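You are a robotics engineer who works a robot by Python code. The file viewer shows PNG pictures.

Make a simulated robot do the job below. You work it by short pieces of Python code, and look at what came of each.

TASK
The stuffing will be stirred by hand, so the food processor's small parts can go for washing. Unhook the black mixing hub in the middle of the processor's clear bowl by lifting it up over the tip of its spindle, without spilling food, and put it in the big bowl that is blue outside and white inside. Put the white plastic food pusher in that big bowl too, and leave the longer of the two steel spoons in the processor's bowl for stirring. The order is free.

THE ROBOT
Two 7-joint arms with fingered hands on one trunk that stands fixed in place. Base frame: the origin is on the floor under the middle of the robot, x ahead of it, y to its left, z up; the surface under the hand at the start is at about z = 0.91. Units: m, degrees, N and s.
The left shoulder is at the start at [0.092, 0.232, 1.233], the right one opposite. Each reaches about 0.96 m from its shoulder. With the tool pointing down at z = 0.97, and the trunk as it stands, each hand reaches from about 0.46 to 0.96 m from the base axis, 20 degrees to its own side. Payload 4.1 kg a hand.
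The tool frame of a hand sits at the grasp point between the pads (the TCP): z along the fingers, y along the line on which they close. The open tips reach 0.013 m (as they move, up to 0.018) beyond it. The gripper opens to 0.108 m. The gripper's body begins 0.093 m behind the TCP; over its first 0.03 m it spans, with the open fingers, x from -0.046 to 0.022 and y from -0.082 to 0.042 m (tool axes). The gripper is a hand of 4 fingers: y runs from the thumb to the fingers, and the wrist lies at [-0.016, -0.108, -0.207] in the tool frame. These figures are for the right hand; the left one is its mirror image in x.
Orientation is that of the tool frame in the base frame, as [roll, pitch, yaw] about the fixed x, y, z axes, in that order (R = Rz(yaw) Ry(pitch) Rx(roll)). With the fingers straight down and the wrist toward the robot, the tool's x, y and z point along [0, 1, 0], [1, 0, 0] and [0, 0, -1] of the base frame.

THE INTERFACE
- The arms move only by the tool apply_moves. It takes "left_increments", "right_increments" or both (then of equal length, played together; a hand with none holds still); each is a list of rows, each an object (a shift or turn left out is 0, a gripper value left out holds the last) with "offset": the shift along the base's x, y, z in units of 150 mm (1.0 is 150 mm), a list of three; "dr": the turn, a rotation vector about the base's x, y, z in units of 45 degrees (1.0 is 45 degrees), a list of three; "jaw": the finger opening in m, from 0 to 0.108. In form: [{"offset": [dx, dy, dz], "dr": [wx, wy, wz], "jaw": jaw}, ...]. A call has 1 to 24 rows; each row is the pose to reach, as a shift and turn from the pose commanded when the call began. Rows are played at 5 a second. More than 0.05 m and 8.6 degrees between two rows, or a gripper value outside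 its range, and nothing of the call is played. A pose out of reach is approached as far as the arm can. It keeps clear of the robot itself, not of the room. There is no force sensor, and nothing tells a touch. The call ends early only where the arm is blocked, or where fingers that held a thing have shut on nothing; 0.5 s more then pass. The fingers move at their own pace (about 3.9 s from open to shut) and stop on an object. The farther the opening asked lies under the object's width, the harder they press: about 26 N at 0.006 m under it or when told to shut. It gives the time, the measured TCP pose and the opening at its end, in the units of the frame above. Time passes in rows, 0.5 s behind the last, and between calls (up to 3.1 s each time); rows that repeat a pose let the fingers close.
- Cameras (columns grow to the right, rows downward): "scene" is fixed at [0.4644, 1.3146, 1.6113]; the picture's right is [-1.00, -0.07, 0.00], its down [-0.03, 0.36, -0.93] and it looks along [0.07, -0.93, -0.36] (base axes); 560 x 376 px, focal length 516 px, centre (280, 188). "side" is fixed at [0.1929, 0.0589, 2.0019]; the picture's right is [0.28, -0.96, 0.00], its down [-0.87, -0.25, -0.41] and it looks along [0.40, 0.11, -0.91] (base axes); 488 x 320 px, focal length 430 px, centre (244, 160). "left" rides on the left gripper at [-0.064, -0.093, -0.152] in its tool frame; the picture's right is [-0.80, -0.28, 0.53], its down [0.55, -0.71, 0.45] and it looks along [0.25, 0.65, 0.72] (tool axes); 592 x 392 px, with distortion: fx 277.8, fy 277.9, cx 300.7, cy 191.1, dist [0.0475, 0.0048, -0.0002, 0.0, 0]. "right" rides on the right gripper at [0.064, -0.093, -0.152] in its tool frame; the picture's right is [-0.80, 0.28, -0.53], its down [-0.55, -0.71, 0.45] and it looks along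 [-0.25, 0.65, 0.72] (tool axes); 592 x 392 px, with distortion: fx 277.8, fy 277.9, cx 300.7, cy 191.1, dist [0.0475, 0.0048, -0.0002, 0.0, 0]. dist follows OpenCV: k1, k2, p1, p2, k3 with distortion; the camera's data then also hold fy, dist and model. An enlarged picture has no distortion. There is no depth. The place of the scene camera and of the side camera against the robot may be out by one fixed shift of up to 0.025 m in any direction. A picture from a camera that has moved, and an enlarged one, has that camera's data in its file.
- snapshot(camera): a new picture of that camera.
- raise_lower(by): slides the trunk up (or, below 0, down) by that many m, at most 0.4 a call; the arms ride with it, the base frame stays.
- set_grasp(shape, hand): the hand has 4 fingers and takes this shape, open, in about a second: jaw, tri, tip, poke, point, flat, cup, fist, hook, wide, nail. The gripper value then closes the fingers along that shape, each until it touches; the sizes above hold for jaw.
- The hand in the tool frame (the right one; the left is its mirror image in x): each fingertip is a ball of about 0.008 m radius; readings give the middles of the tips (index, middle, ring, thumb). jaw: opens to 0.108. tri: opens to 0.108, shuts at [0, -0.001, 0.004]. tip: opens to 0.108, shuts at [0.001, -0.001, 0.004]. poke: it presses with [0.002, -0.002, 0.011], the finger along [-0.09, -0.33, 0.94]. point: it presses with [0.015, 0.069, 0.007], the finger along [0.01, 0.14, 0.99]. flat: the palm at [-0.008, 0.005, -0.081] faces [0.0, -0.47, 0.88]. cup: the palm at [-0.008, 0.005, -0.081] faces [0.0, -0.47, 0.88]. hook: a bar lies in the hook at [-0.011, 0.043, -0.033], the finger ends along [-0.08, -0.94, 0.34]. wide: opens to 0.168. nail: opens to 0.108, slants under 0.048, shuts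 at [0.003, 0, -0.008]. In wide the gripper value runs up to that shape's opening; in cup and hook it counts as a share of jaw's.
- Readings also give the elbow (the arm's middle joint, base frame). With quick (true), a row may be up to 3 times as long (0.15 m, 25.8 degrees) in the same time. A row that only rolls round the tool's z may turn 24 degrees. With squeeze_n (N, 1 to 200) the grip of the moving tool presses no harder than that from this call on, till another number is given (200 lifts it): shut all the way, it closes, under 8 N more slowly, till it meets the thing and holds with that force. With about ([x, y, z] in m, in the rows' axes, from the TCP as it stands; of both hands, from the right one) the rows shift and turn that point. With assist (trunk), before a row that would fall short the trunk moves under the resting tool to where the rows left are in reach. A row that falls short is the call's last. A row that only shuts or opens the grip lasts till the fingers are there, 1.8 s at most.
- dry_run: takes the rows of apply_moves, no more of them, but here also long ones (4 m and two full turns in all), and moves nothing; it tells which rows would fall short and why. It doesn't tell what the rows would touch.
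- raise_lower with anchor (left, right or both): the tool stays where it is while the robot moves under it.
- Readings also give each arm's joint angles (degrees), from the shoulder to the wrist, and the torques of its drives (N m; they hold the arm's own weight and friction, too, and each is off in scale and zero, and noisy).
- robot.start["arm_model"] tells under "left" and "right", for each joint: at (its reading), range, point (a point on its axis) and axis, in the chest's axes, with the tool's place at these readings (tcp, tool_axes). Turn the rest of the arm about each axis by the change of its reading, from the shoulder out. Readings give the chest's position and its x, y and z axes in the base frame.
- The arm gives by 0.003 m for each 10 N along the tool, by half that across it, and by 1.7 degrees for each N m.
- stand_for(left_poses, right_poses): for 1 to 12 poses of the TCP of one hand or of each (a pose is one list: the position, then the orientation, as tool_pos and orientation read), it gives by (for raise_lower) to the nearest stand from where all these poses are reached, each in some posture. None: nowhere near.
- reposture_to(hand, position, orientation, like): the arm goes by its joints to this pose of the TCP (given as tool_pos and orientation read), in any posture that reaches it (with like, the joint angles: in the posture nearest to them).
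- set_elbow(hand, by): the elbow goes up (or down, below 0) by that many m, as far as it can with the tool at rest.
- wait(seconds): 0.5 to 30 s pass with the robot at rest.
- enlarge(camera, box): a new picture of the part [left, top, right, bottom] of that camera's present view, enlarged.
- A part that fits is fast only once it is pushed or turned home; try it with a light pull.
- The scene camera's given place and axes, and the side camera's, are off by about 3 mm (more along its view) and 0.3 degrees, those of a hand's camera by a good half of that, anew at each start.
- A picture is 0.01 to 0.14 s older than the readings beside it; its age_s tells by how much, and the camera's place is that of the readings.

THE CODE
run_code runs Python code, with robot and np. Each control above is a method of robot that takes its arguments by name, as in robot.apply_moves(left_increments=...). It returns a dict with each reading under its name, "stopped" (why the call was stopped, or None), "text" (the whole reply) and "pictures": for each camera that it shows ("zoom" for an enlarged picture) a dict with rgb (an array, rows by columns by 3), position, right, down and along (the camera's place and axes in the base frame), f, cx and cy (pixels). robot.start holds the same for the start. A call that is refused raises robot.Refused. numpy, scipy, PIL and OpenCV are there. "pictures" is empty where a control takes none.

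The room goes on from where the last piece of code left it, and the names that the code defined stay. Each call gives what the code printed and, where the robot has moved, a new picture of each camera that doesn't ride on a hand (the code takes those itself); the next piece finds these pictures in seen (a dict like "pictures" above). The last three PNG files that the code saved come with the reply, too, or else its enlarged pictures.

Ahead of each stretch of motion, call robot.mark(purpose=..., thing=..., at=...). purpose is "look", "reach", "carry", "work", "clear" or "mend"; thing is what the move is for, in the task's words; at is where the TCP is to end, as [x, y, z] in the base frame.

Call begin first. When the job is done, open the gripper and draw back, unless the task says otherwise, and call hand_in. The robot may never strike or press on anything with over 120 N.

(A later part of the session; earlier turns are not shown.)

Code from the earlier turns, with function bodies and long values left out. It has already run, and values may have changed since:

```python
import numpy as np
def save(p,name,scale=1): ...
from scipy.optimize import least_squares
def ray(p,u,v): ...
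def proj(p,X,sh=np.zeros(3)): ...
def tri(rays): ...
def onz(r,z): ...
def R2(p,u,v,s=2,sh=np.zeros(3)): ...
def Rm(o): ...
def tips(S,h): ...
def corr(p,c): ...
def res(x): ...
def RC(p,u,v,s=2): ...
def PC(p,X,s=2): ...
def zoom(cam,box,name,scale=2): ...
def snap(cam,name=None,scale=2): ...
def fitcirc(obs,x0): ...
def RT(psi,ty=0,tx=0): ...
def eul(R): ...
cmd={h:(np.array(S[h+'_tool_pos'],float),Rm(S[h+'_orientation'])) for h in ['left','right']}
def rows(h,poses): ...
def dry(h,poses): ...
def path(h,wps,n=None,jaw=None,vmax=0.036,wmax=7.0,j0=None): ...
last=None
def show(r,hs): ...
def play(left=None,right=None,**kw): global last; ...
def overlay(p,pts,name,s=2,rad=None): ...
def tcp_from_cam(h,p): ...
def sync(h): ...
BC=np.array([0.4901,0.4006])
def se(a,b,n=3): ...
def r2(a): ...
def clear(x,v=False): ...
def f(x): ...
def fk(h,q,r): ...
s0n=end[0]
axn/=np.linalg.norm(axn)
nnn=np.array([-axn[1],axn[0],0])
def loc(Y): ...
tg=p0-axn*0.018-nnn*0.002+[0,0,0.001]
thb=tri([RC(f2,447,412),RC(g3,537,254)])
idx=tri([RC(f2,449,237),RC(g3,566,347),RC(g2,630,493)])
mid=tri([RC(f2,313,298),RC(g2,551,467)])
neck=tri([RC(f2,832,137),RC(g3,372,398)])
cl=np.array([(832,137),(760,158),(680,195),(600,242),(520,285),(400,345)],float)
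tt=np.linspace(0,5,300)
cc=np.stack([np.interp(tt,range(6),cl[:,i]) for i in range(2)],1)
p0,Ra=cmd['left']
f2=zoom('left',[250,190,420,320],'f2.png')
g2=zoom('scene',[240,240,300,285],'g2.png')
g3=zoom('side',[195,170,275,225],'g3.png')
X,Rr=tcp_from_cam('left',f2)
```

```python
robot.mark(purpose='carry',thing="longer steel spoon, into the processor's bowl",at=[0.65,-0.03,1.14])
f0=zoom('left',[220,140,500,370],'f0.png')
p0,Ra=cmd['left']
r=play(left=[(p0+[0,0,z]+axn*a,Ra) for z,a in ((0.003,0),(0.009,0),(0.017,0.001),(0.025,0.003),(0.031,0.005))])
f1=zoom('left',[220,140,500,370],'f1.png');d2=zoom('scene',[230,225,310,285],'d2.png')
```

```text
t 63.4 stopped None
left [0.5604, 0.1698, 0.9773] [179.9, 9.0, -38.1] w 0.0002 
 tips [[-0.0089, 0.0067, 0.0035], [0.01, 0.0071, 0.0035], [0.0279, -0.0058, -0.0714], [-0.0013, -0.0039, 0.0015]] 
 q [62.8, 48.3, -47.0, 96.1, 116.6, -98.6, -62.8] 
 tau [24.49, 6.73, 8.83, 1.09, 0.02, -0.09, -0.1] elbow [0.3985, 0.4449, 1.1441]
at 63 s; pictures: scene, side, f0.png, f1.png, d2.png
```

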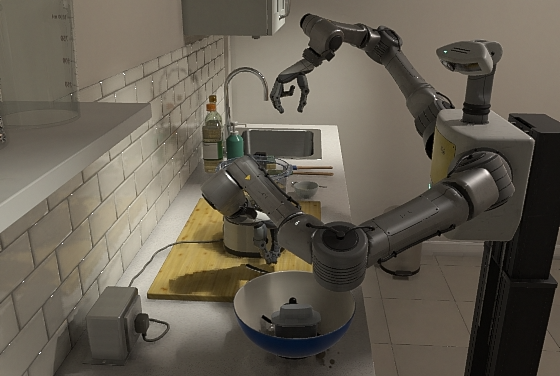

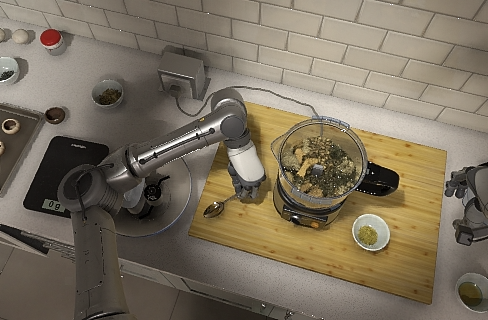

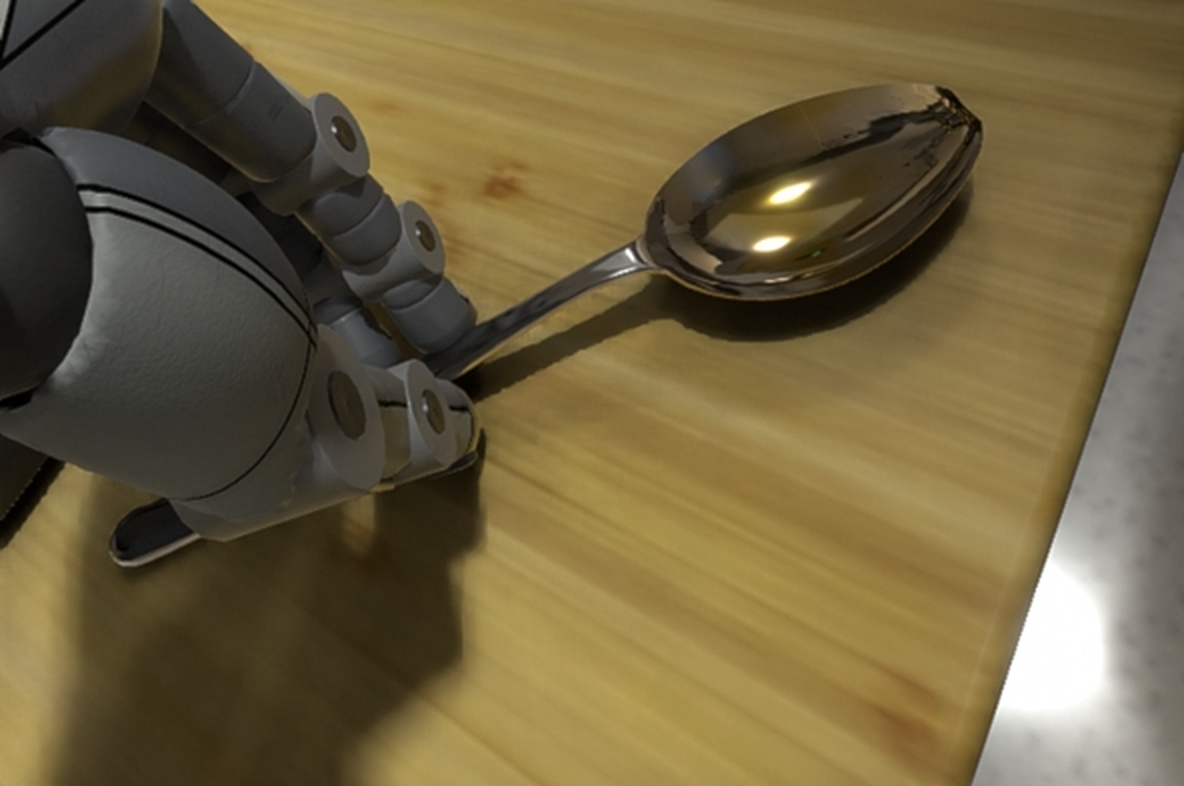

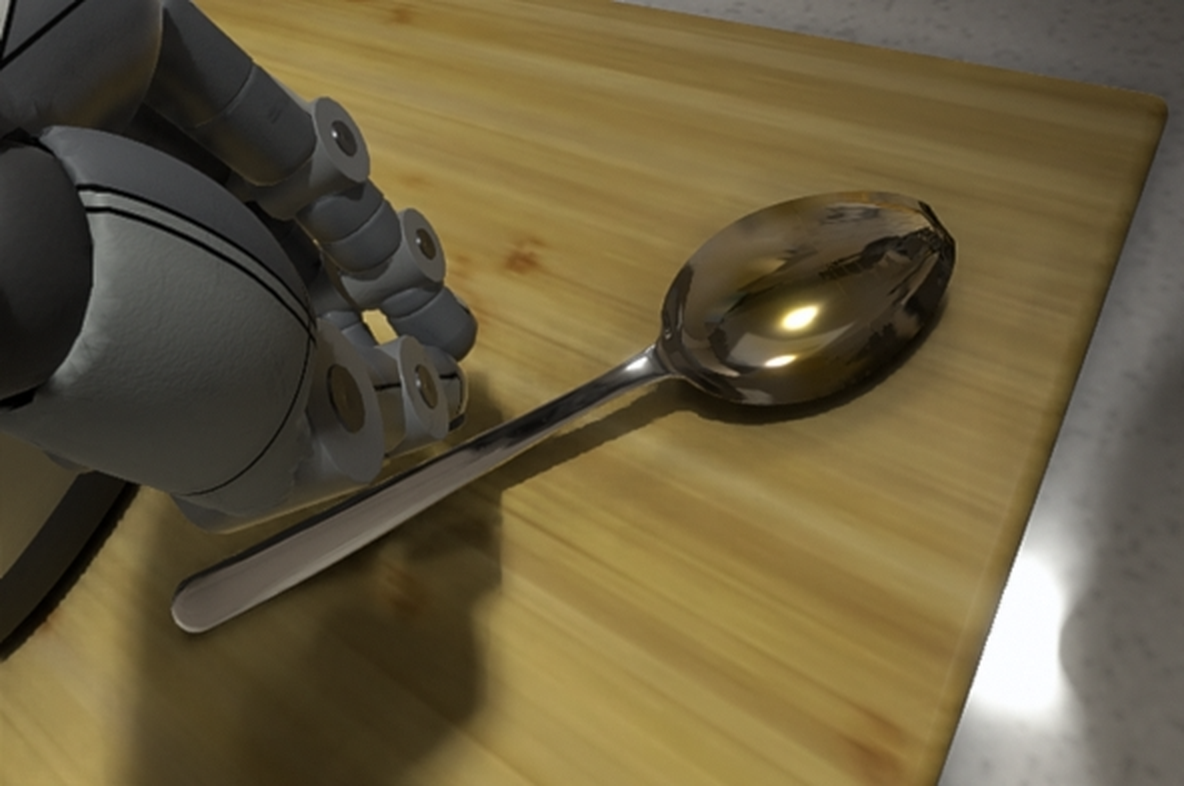

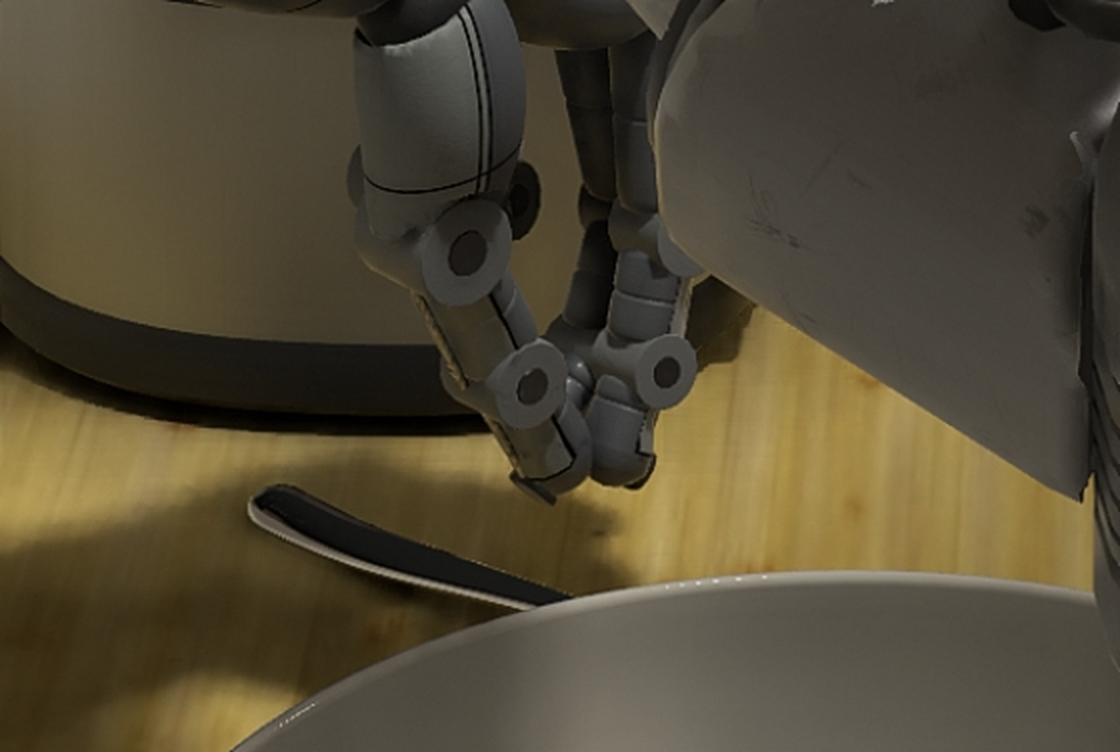

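```python
tg=s0n+axn*0.105; tg[2]=0.964
robot.mark(purpose='mend',thing='longer steel spoon, gripped anew with the nails',at=[float(tg[0]),float(tg[1]),0.94])
r=robot.set_grasp(shape='nail',hand='left');show(r,['left'])
sync('left');p0,Ra=cmd['left']
pp=path('left',[(tg,RT(-128,-4))],n=12,jaw=0.020)
r=play(left=pp,squeeze_n=10)
f2=zoom('left',[220,140,500,370],'f2.png');g2=zoom('scene',[245,240,295,278],'g2.png');g3=zoom('side',[195,170,275,225],'g3.png')
```

```text
t 64.3 stopped None
left [0.5604, 0.1697, 0.977] [179.9, 9.1, -38.1] w 0.1066 
 tips [[-0.0013, 0.0605, 0.0034], [0.0097, -0.0051, -0.0475], [0.027, -0.0072, -0.0617], [0.0076, -0.0582, 0.0028]] 
 q [62.8, 48.3, -47.0, 96.1, 116.6, -98.6, -62.8] 
 tau [23.76, 7.59, 9.54, 1.68, 0.04, 0.03, -0.02] elbow [0.3985, 0.4449, 1.1441]
t 67.0 stopped None
left [0.5428, 0.1835, 0.9639] [-179.8, 4.3, -38.2] w 0.0204 
 tips [[-0.0022, 0.0184, -0.0083], [0.0085, -0.004, -0.0507], [0.0275, -0.0082, -0.0593], [-0.001, -0.0179, -0.0084]] 
 q [58.5, 53.2, -45.8, 103.6, 115.4, -93.5, -65.1] 
 tau [21.48, 8.36, 9.58, 1.21, 0.0, 0.14, 0.04] elbow [0.3782, 0.477, 1.1375]
at 67 s; pictures: scene, side, f2.png, g2.png, g3.png
```

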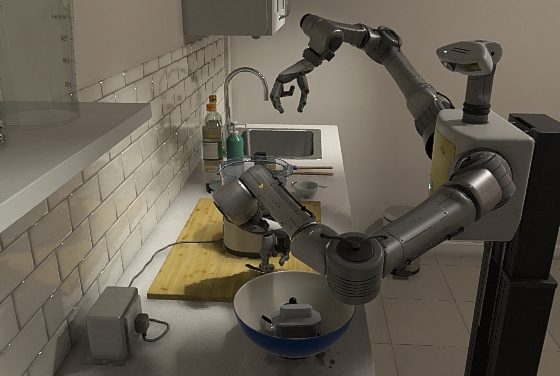

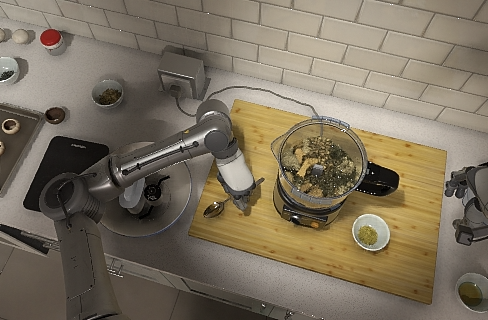

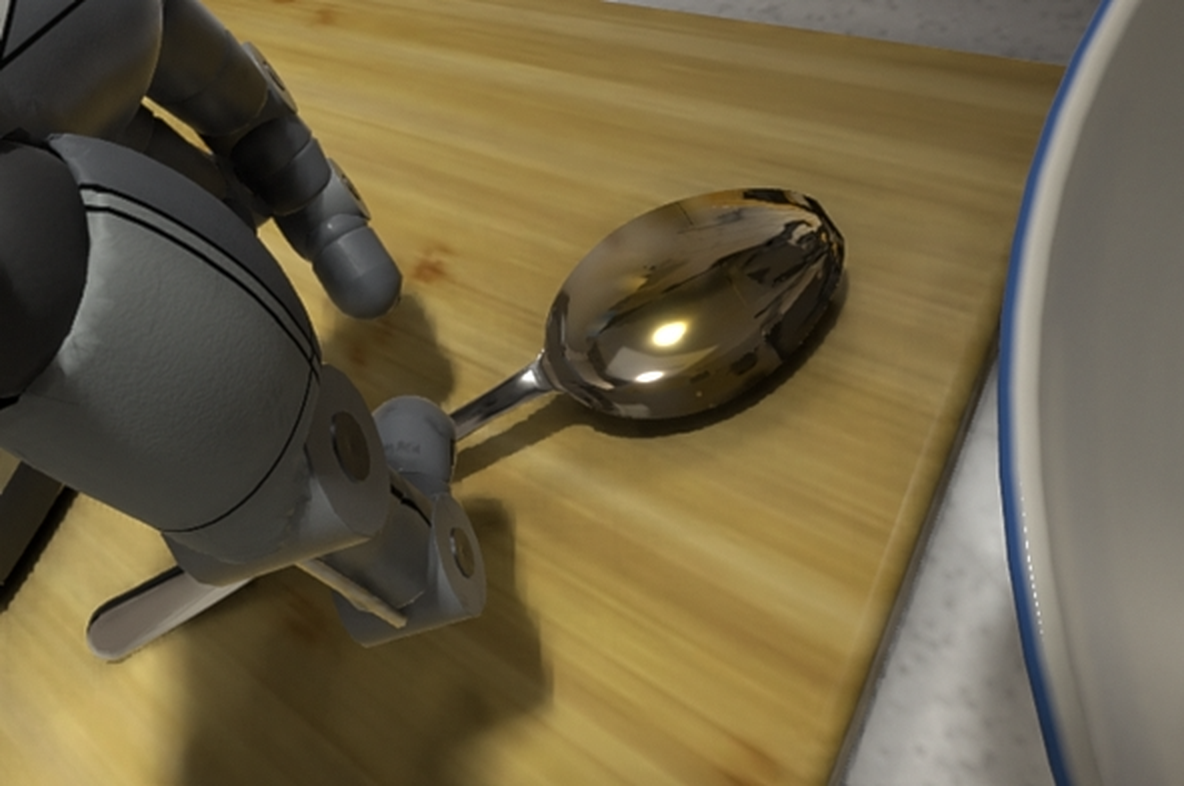

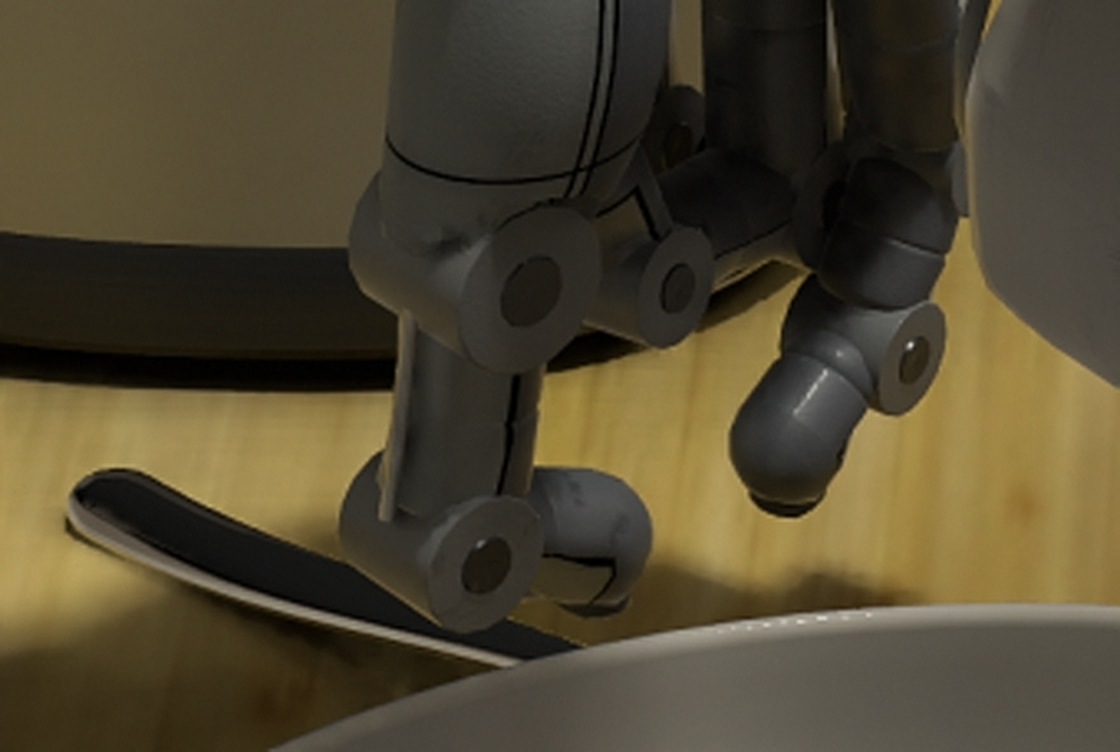

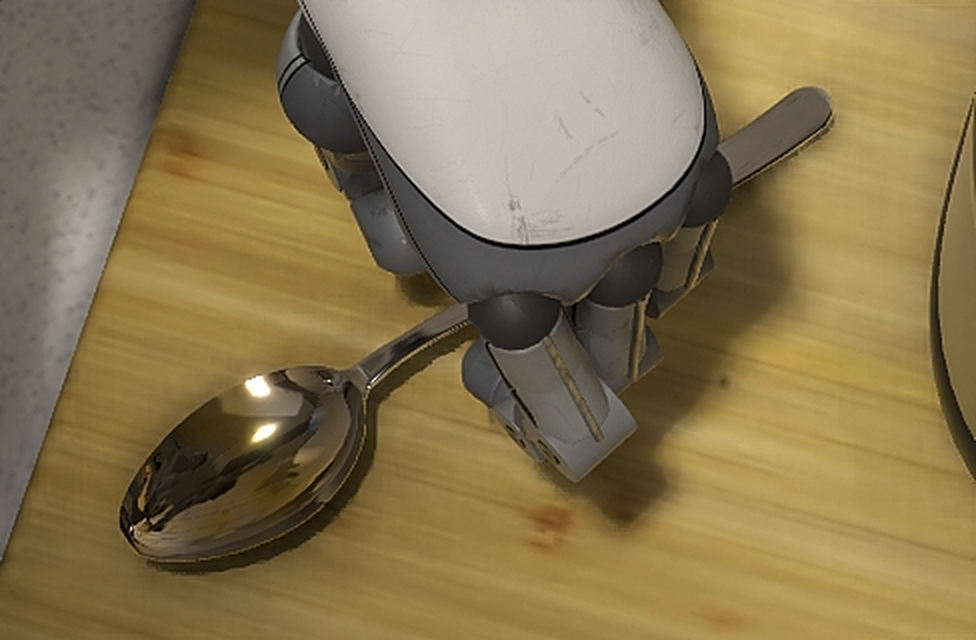

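```python
k1=zoom('left',[345,190,470,290],'k1.png');k2=zoom('side',[200,197,230,221],'k2.png');k3=zoom('side',[140,150,260,235],'k3.png')
```

```text
at 67 s; pictures: k1.png, k2.png, k3.png
```

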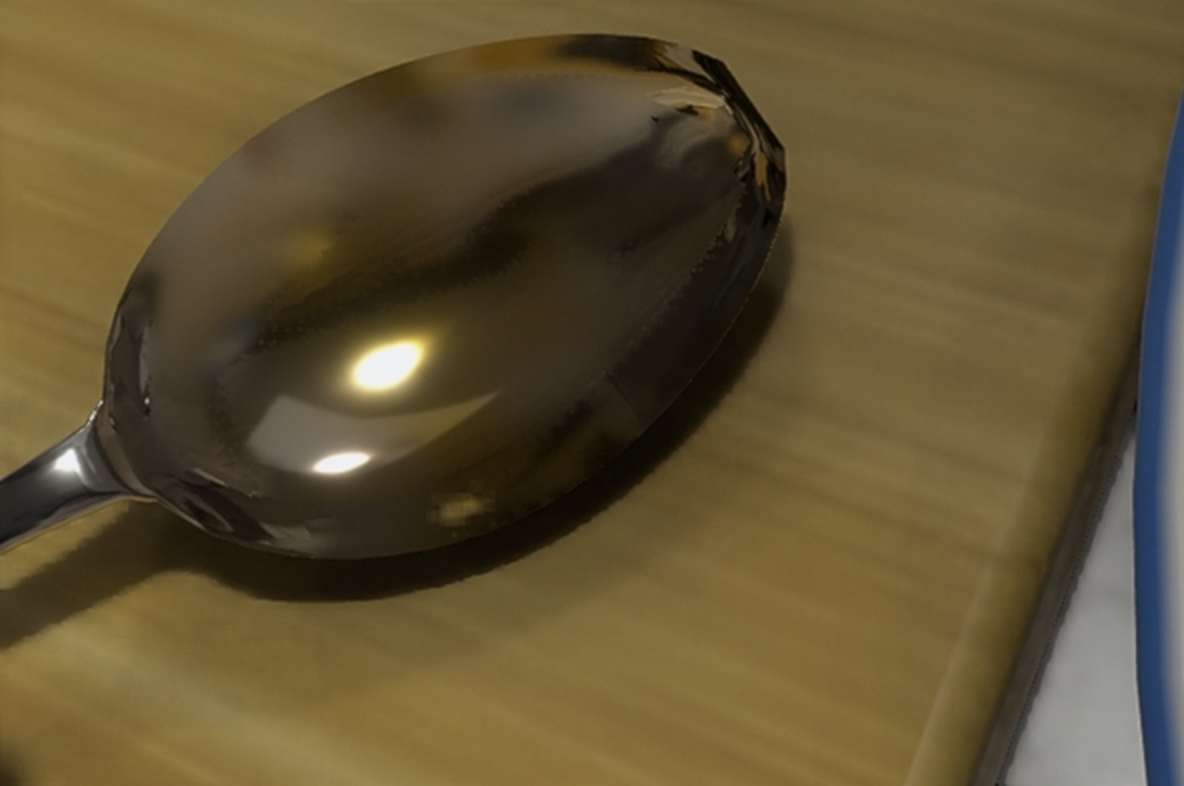

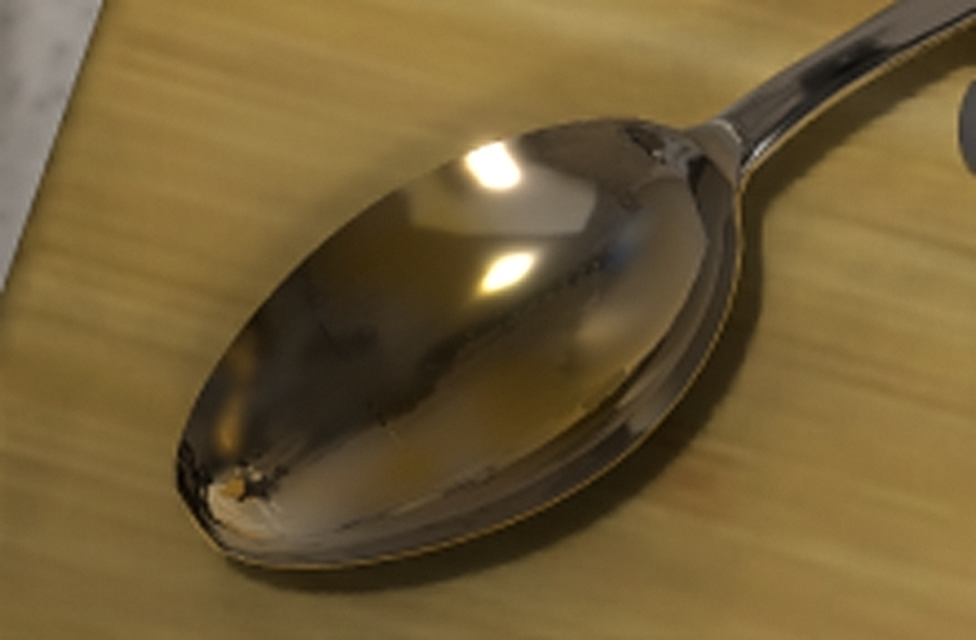

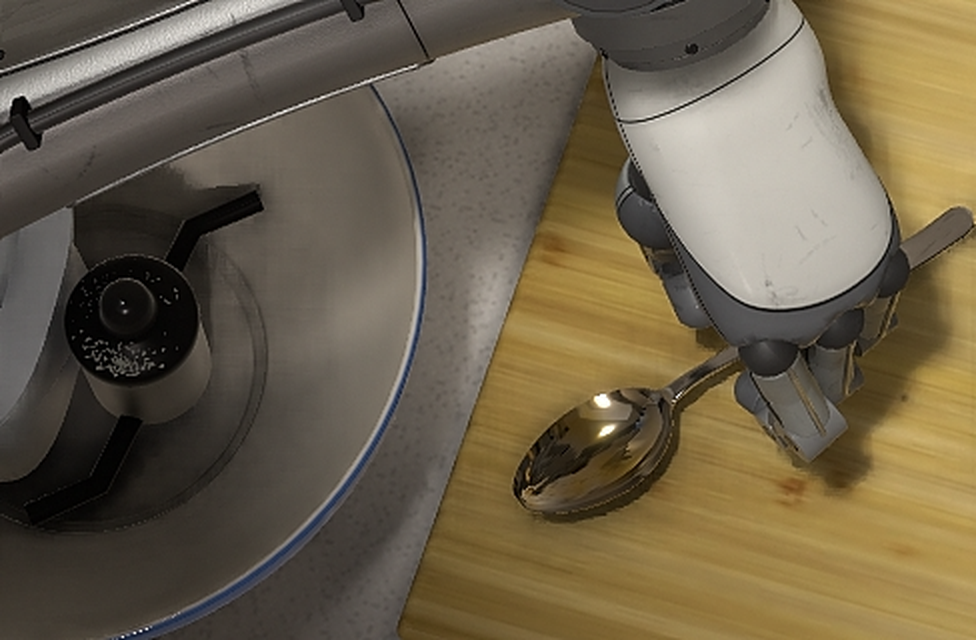

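```python
from scipy.interpolate import splprep,splev
def dense(c):
    c=np.array(c,float);t,_=splprep(c.T,s=0,k=2);return np.array(splev(np.linspace(0,1,400),t)).T
def rimfit(pa,ca,pb,cb,x0):
    Ra_=[RC(pa,*c) for c in dense(ca)];Rb_=[RC(pb,*c) for c in cb]
    def hit(Rs,x):
        o=np.array([r[0] for r in Rs]);d=np.array([r[1] for r in Rs]);n=np.array([0,0,1.])-x[1]*axn-x[2]*nnn;c=np.r_[x0[:2],x[0]]
        return o+d*(((c-o)@n)/(d@n))[:,None]
    def f(x):
        A=hit(Ra_,x);B=hit(Rb_,x);D=np.linalg.norm(B[:,None]-A[None],axis=2);i=np.clip(D.argmin(1),1,398);t=A[i+1]-A[i-1];t/=np.linalg.norm(t,axis=1)[:,None]
        return np.cross(t,B-A[i])[:,2]
    s=least_squares(f,[x0[2],0,0.2],x_scale=[.001,.05,.05]);print(s.x,np.degrees(np.arctan(s.x[1:])),abs(s.fun).max());return hit(Ra_,s.x)
ca=[(104,400),(115,320),(160,230),(240,148),(350,83),(470,46),(600,33),(690,46),(722,62),(755,104),(786,150),(784,210),(745,305),(680,395),(590,478),(480,535),(360,558),(250,548),(160,502)]
cb=[(743,230),(722,315),(660,425),(560,505),(440,552),(330,569),(240,562),(200,525),(177,470),(200,398),(270,275),(370,205),(470,158),(560,124),(640,119)]
A=rimfit(k1,ca,k2,cb,np.array([.5,.22,.943]))
end=tri([RC(f2,92,645),RC(g2,85,478),RC(g3,826,94)]);neck=tri([RC(k1,108,462),RC(k2,728,145)]);tip=tri([RC(k1,755,104),RC(k2,200,522)]);print(end,neck,tip)
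s0n=end[0];axn=tip[0]-s0n;axn[2]=0;axn/=np.linalg.norm(axn);nnn=np.array([-axn[1],axn[0],0]);print(np.degrees(np.arctan2(axn[1],axn[0])))
for q in A[::16]: print(loc(q))
X,Rr=tcp_from_cam('left',k1);print('tcp',loc(X),[loc(t) for t in X+np.array(last['left_fingertips'])[[0,3]]@Rr.T])
print('idx',loc(tri([RC(f2,365,283),RC(g2,785,452),RC(g3,498,370)])[0]),'thb',loc(tri([RC(f2,414,437),RC(g2,594,535),RC(g3,402,240)])[0]))
print('big',loc(np.r_[BC,1.008]),'proc',loc(np.array([.616,0,1.16])))
```

```text
[ 0.94257822 -0.01270904  0.27813911] [-0.72813509 15.54332915] 0.001653939455476604
(array([0.62846841, 0.12107746, 0.93256313]), [0.0019, 0.0013, 0.0006]) (array([0.52969368, 0.20118828, 0.9449461 ]), [0.0006, 0.0006]) (array([0.48011154, 0.23851214, 0.94288754]), [0.0004, 0.0004])
141.63595870510972
[0.1284 0.0046 0.9438]
[0.132  0.0097 0.9451]
[0.137  0.0137 0.9462]
[0.1428 0.0165 0.9469]
[0.1491 0.0182 0.9472]
[0.1554 0.0189 0.9473]
[0.1617 0.0187 0.9472]
[0.1678 0.0176 0.9468]
[0.1736 0.0159 0.9462]
[0.179  0.0136 0.9455]
[0.1839 0.0106 0.9446]
[0.1879 0.0068 0.9435]
[0.189  0.0014 0.942 ]
[ 0.1888 -0.0042  0.9404]
[ 0.185  -0.0088  0.9392]
[ 0.1802 -0.0123  0.9383]
[ 0.1751 -0.015   0.9376]
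[ 0.1696 -0.0171  0.9371]
[ 0.164  -0.0187  0.9368]
[ 0.1583 -0.0195  0.9366]
[ 0.1525 -0.0194  0.9367]
[ 0.1468 -0.0184  0.9371]
[ 0.1413 -0.0165  0.9377]
[ 0.1361 -0.0138  0.9385]
[ 0.1317 -0.0099  0.9397]
tcp [0.1066 0.0031 0.9658] [array([0.1081, 0.0215, 0.9742]), array([ 0.107 , -0.0148,  0.9743])]
idx [0.1061 0.0224 0.9682] thb [ 0.1064 -0.0135  0.9709]
big [ 0.282  -0.1333  1.008 ] proc [-0.0654  0.1027  1.16  ]
at 67 s; pictures: none, as the robot has not moved
```

```python
def L2W(s,n,z): 
    X=s0n+axn*s+nnn*n; X[2]=z; return X
robot.mark(purpose='mend',thing='longer steel spoon, gripped anew by the wall of its bowl',at=[float(v) for v in L2W(.154,.014,.945)])
r=robot.set_grasp(shape='tri',hand='left')
sync('left')
pp=path('left',[(L2W(.154,.0135,.968),RT(-128.4,-9))],n=14,jaw=0.019)
r=play(left=pp)
f2=zoom('left',[230,170,430,340],'f2.png');g2=zoom('scene',[255,235,315,285],'g2.png');g3=zoom('side',[180,175,250,228],'g3.png')
X,Rr=tcp_from_cam('left',f2);print('tcp',loc(X),[loc(t) for t in tips(last,'left')[[0,1,3]]])
```

```text
t 70.9 stopped None
left [0.5004, 0.2056, 0.9645] [-179.8, 8.9, -38.5] w 0.0205 
 tips [[-0.0091, 0.0169, 0.0044], [0.0102, 0.0172, 0.0031], [0.0274, -0.0075, -0.0609], [0.0006, -0.0179, 0.0027]] 
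 q [56.5, 57.3, -45.5, 109.9, 118.5, -94.7, -61.1] 
 tau [21.61, 7.74, 9.22, 0.56, 0.12, -0.02, 0.0] elbow [0.359, 0.5008, 1.1426]
tcp [0.1544 0.0146 0.9666] [array([0.1626, 0.0301, 0.9615]), array([0.1433, 0.0304, 0.9598]), array([ 0.1526, -0.0047,  0.9618])]
at 71 s; pictures: scene, side, f2.png, g2.png, g3.png
```

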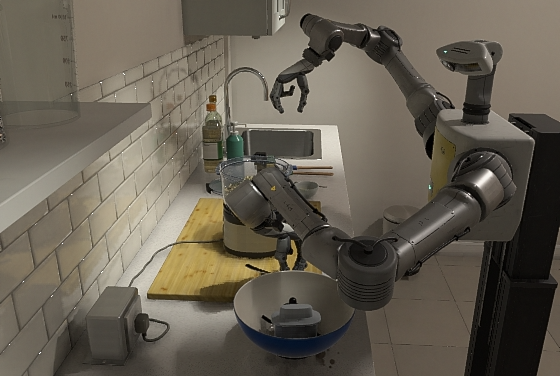

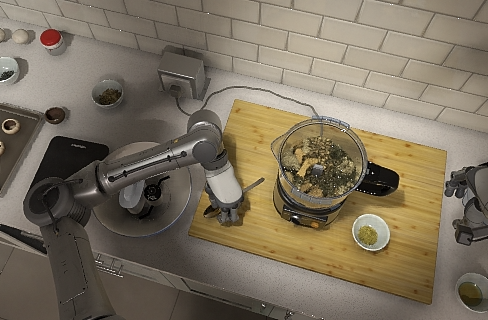

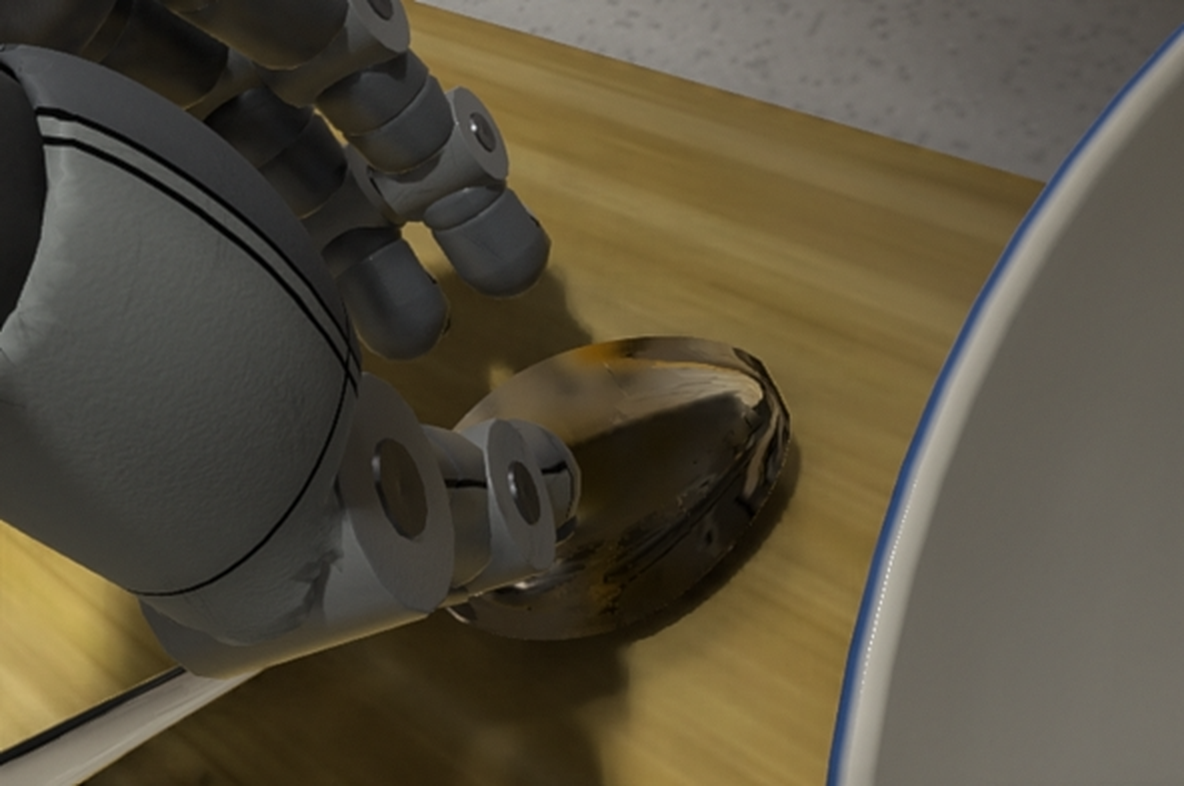

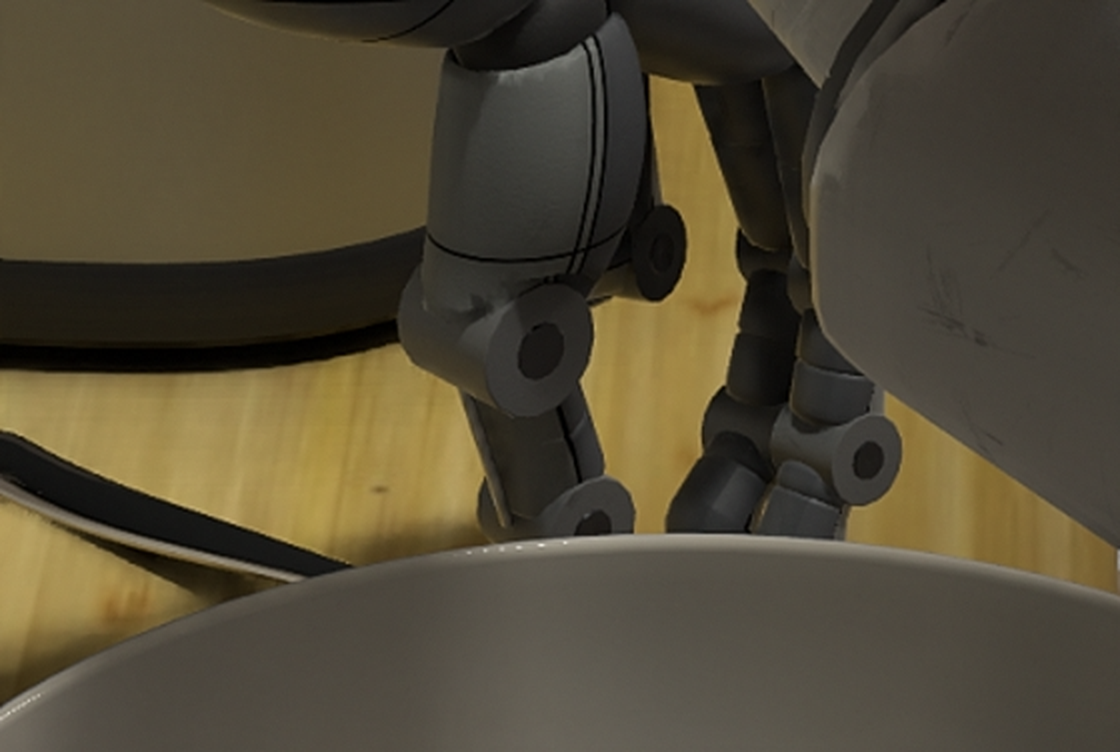

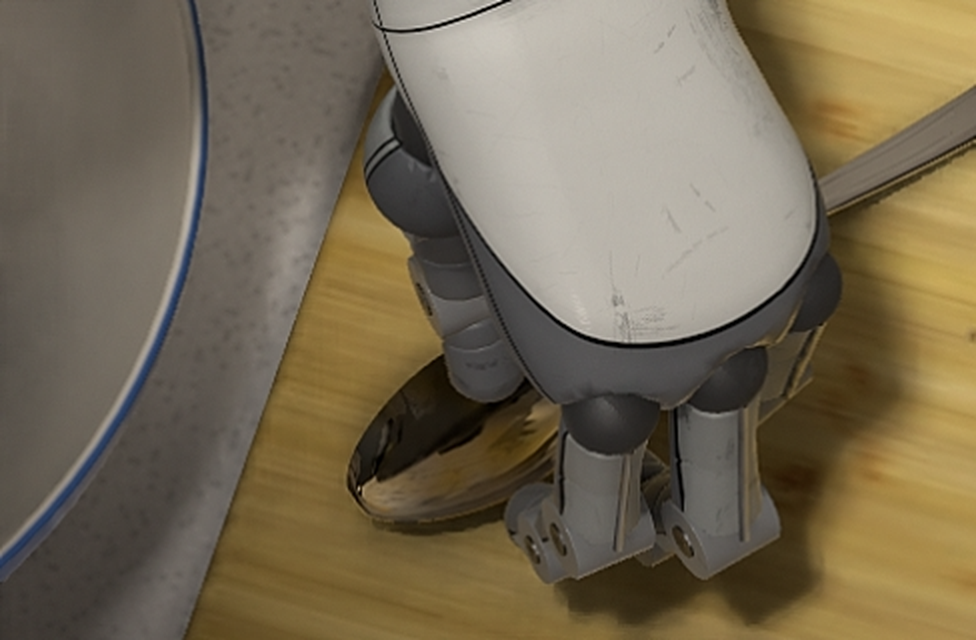

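```python
print('idx',loc(tri([RC(f2,501,247),RC(g3,541,517)])[0]),'thb',loc(tri([RC(f2,522,478),RC(g3,485,364)])[0]))
p0,Ra=cmd['left']
r=play(left=[(p0-[0,0,z]+axn*0.001,Ra) for z in (0.004,0.009,0.013,0.016,0.018,0.019)])
f2=zoom('left',[230,170,430,340],'f2.png');g2=zoom('scene',[240,235,315,285],'g2.png');g3=zoom('side',[195,185,245,225],'g3.png')
X,Rr=tcp_from_cam('left',f2);print('tcp',loc(X),[loc(t) for t in tips(last,'left')[[0,1,3]]])
```

```text
idx [0.163  0.0309 0.9643] thb [ 0.1538 -0.0033  0.9635]
t 72.3 stopped None
left [0.4983, 0.2056, 0.9471] [-179.8, 8.9, -38.5] w 0.0201 
 tips [[-0.0091, 0.0169, 0.0044], [0.0102, 0.0172, 0.0031], [0.0274, -0.0075, -0.0609], [0.0006, -0.0179, 0.0027]] 
 q [54.9, 56.7, -46.3, 109.7, 116.7, -94.0, -62.2] 
 tau [21.57, 8.3, 8.76, 1.35, 0.03, 0.13, 0.06] elbow [0.3533, 0.5012, 1.1323]
tcp [0.1551 0.013  0.949 ] [array([0.1642, 0.0314, 0.9441]), array([0.145 , 0.0317, 0.9424]), array([ 0.1543, -0.0034,  0.9444])]
at 72 s; pictures: scene, side, f2.png, g2.png, g3.png
```

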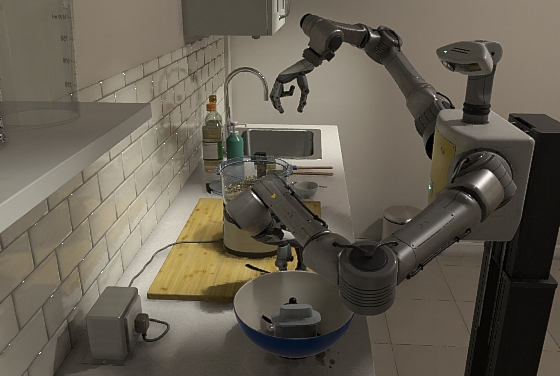

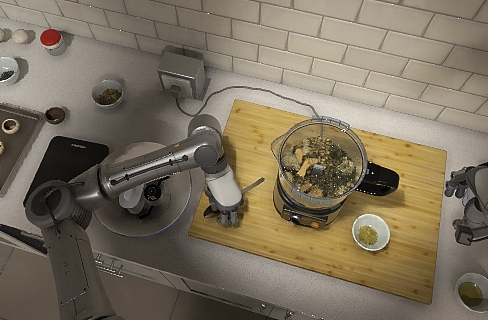

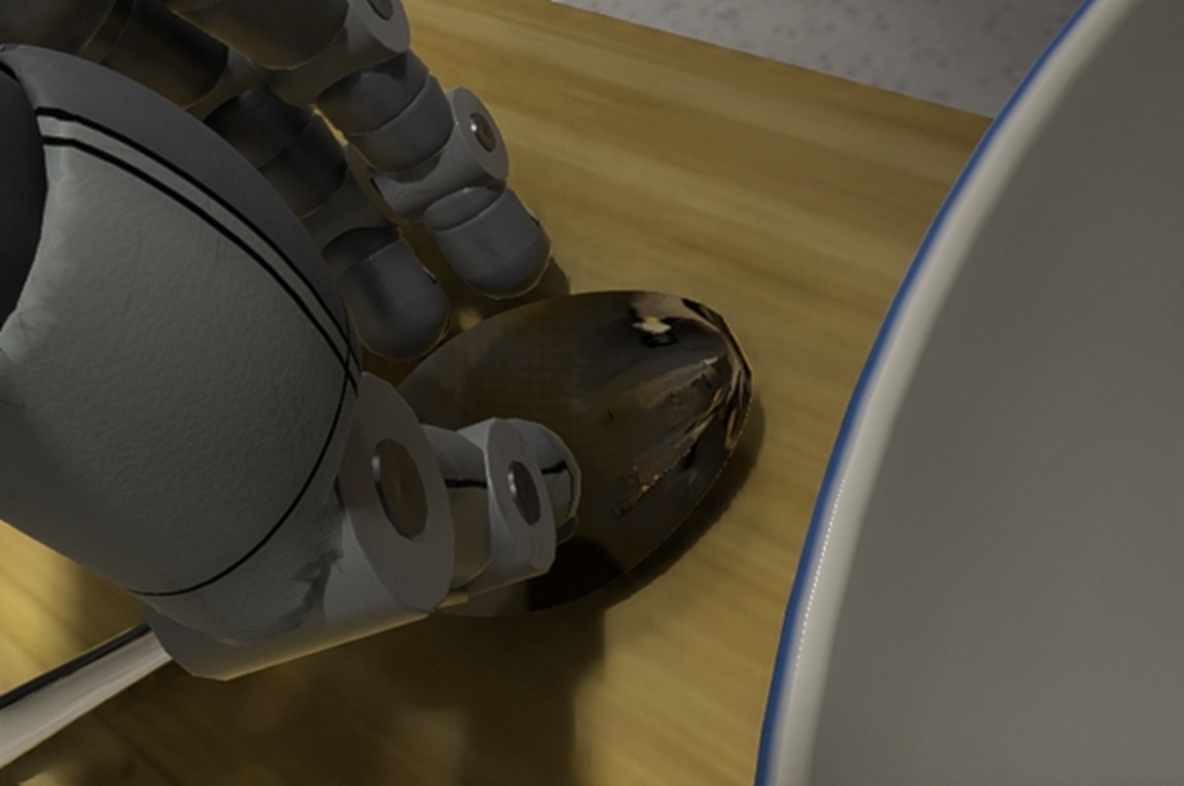

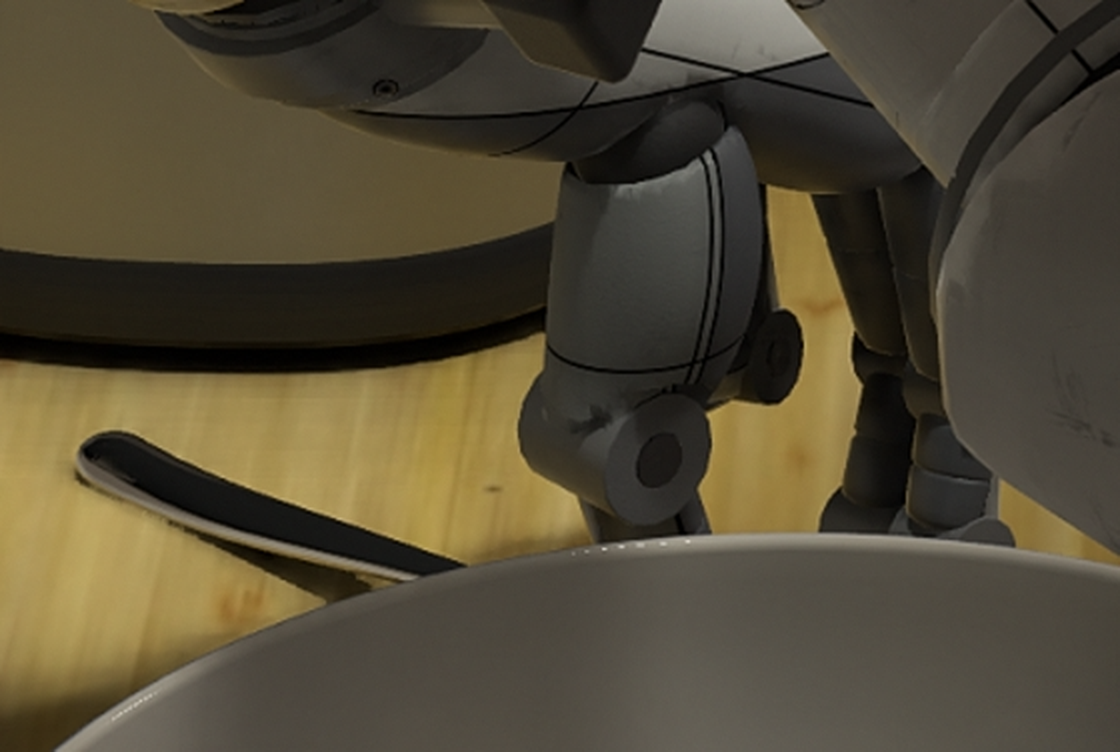

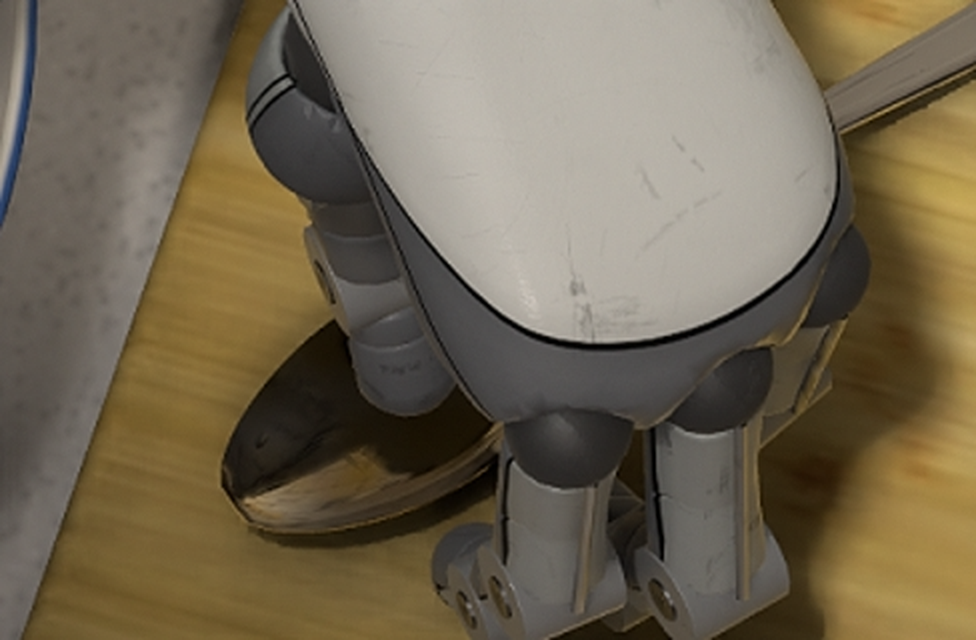

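```python
p0,Ra=cmd['left']
r=play(left=[(p0-[0,0,0.002],Ra),(p0-[0,0,0.004],Ra)])
print([loc(t) for t in tips(last,'left')[[0,1,3]]])
p0,Ra=cmd['left']
if tips(last,'left')[0][2]<0.9425:
    r=play(left=[(p0,Ra,0.0)],squeeze_n=12)
f2=zoom('left',[230,170,430,340],'f2.png');g2=zoom('scene',[240,235,315,285],'g2.png');g3=zoom('side',[195,170,275,225],'g3.png')
X,Rr=tcp_from_cam('left',f2);print('tcp',loc(X),[loc(t) for t in tips(last,'left')[[0,1,3]]])
```

```text
t 73.2 stopped None
left [0.4987, 0.2058, 0.9469] [-179.5, 8.8, -38.5] w 0.0198 
 tips [[-0.0091, 0.0169, 0.0044], [0.0102, 0.0172, 0.0031], [0.0274, -0.0075, -0.0609], [-0.0003, -0.017, 0.0024]] 
 q [54.9, 56.7, -46.3, 109.7, 116.3, -93.9, -62.3] 
 tau [16.41, 6.66, 5.57, 0.09, -0.26, 0.2, -0.2] elbow [0.3533, 0.5012, 1.1323]
[array([0.1641, 0.0309, 0.9438]), array([0.1448, 0.0313, 0.9421]), array([ 0.1549, -0.0029,  0.9447])]
tcp [0.1549 0.0131 0.9488] [array([0.1641, 0.0309, 0.9438]), array([0.1448, 0.0313, 0.9421]), array([ 0.1549, -0.0029,  0.9447])]
at 73 s; pictures: scene, side, f2.png, g2.png, g3.png
```

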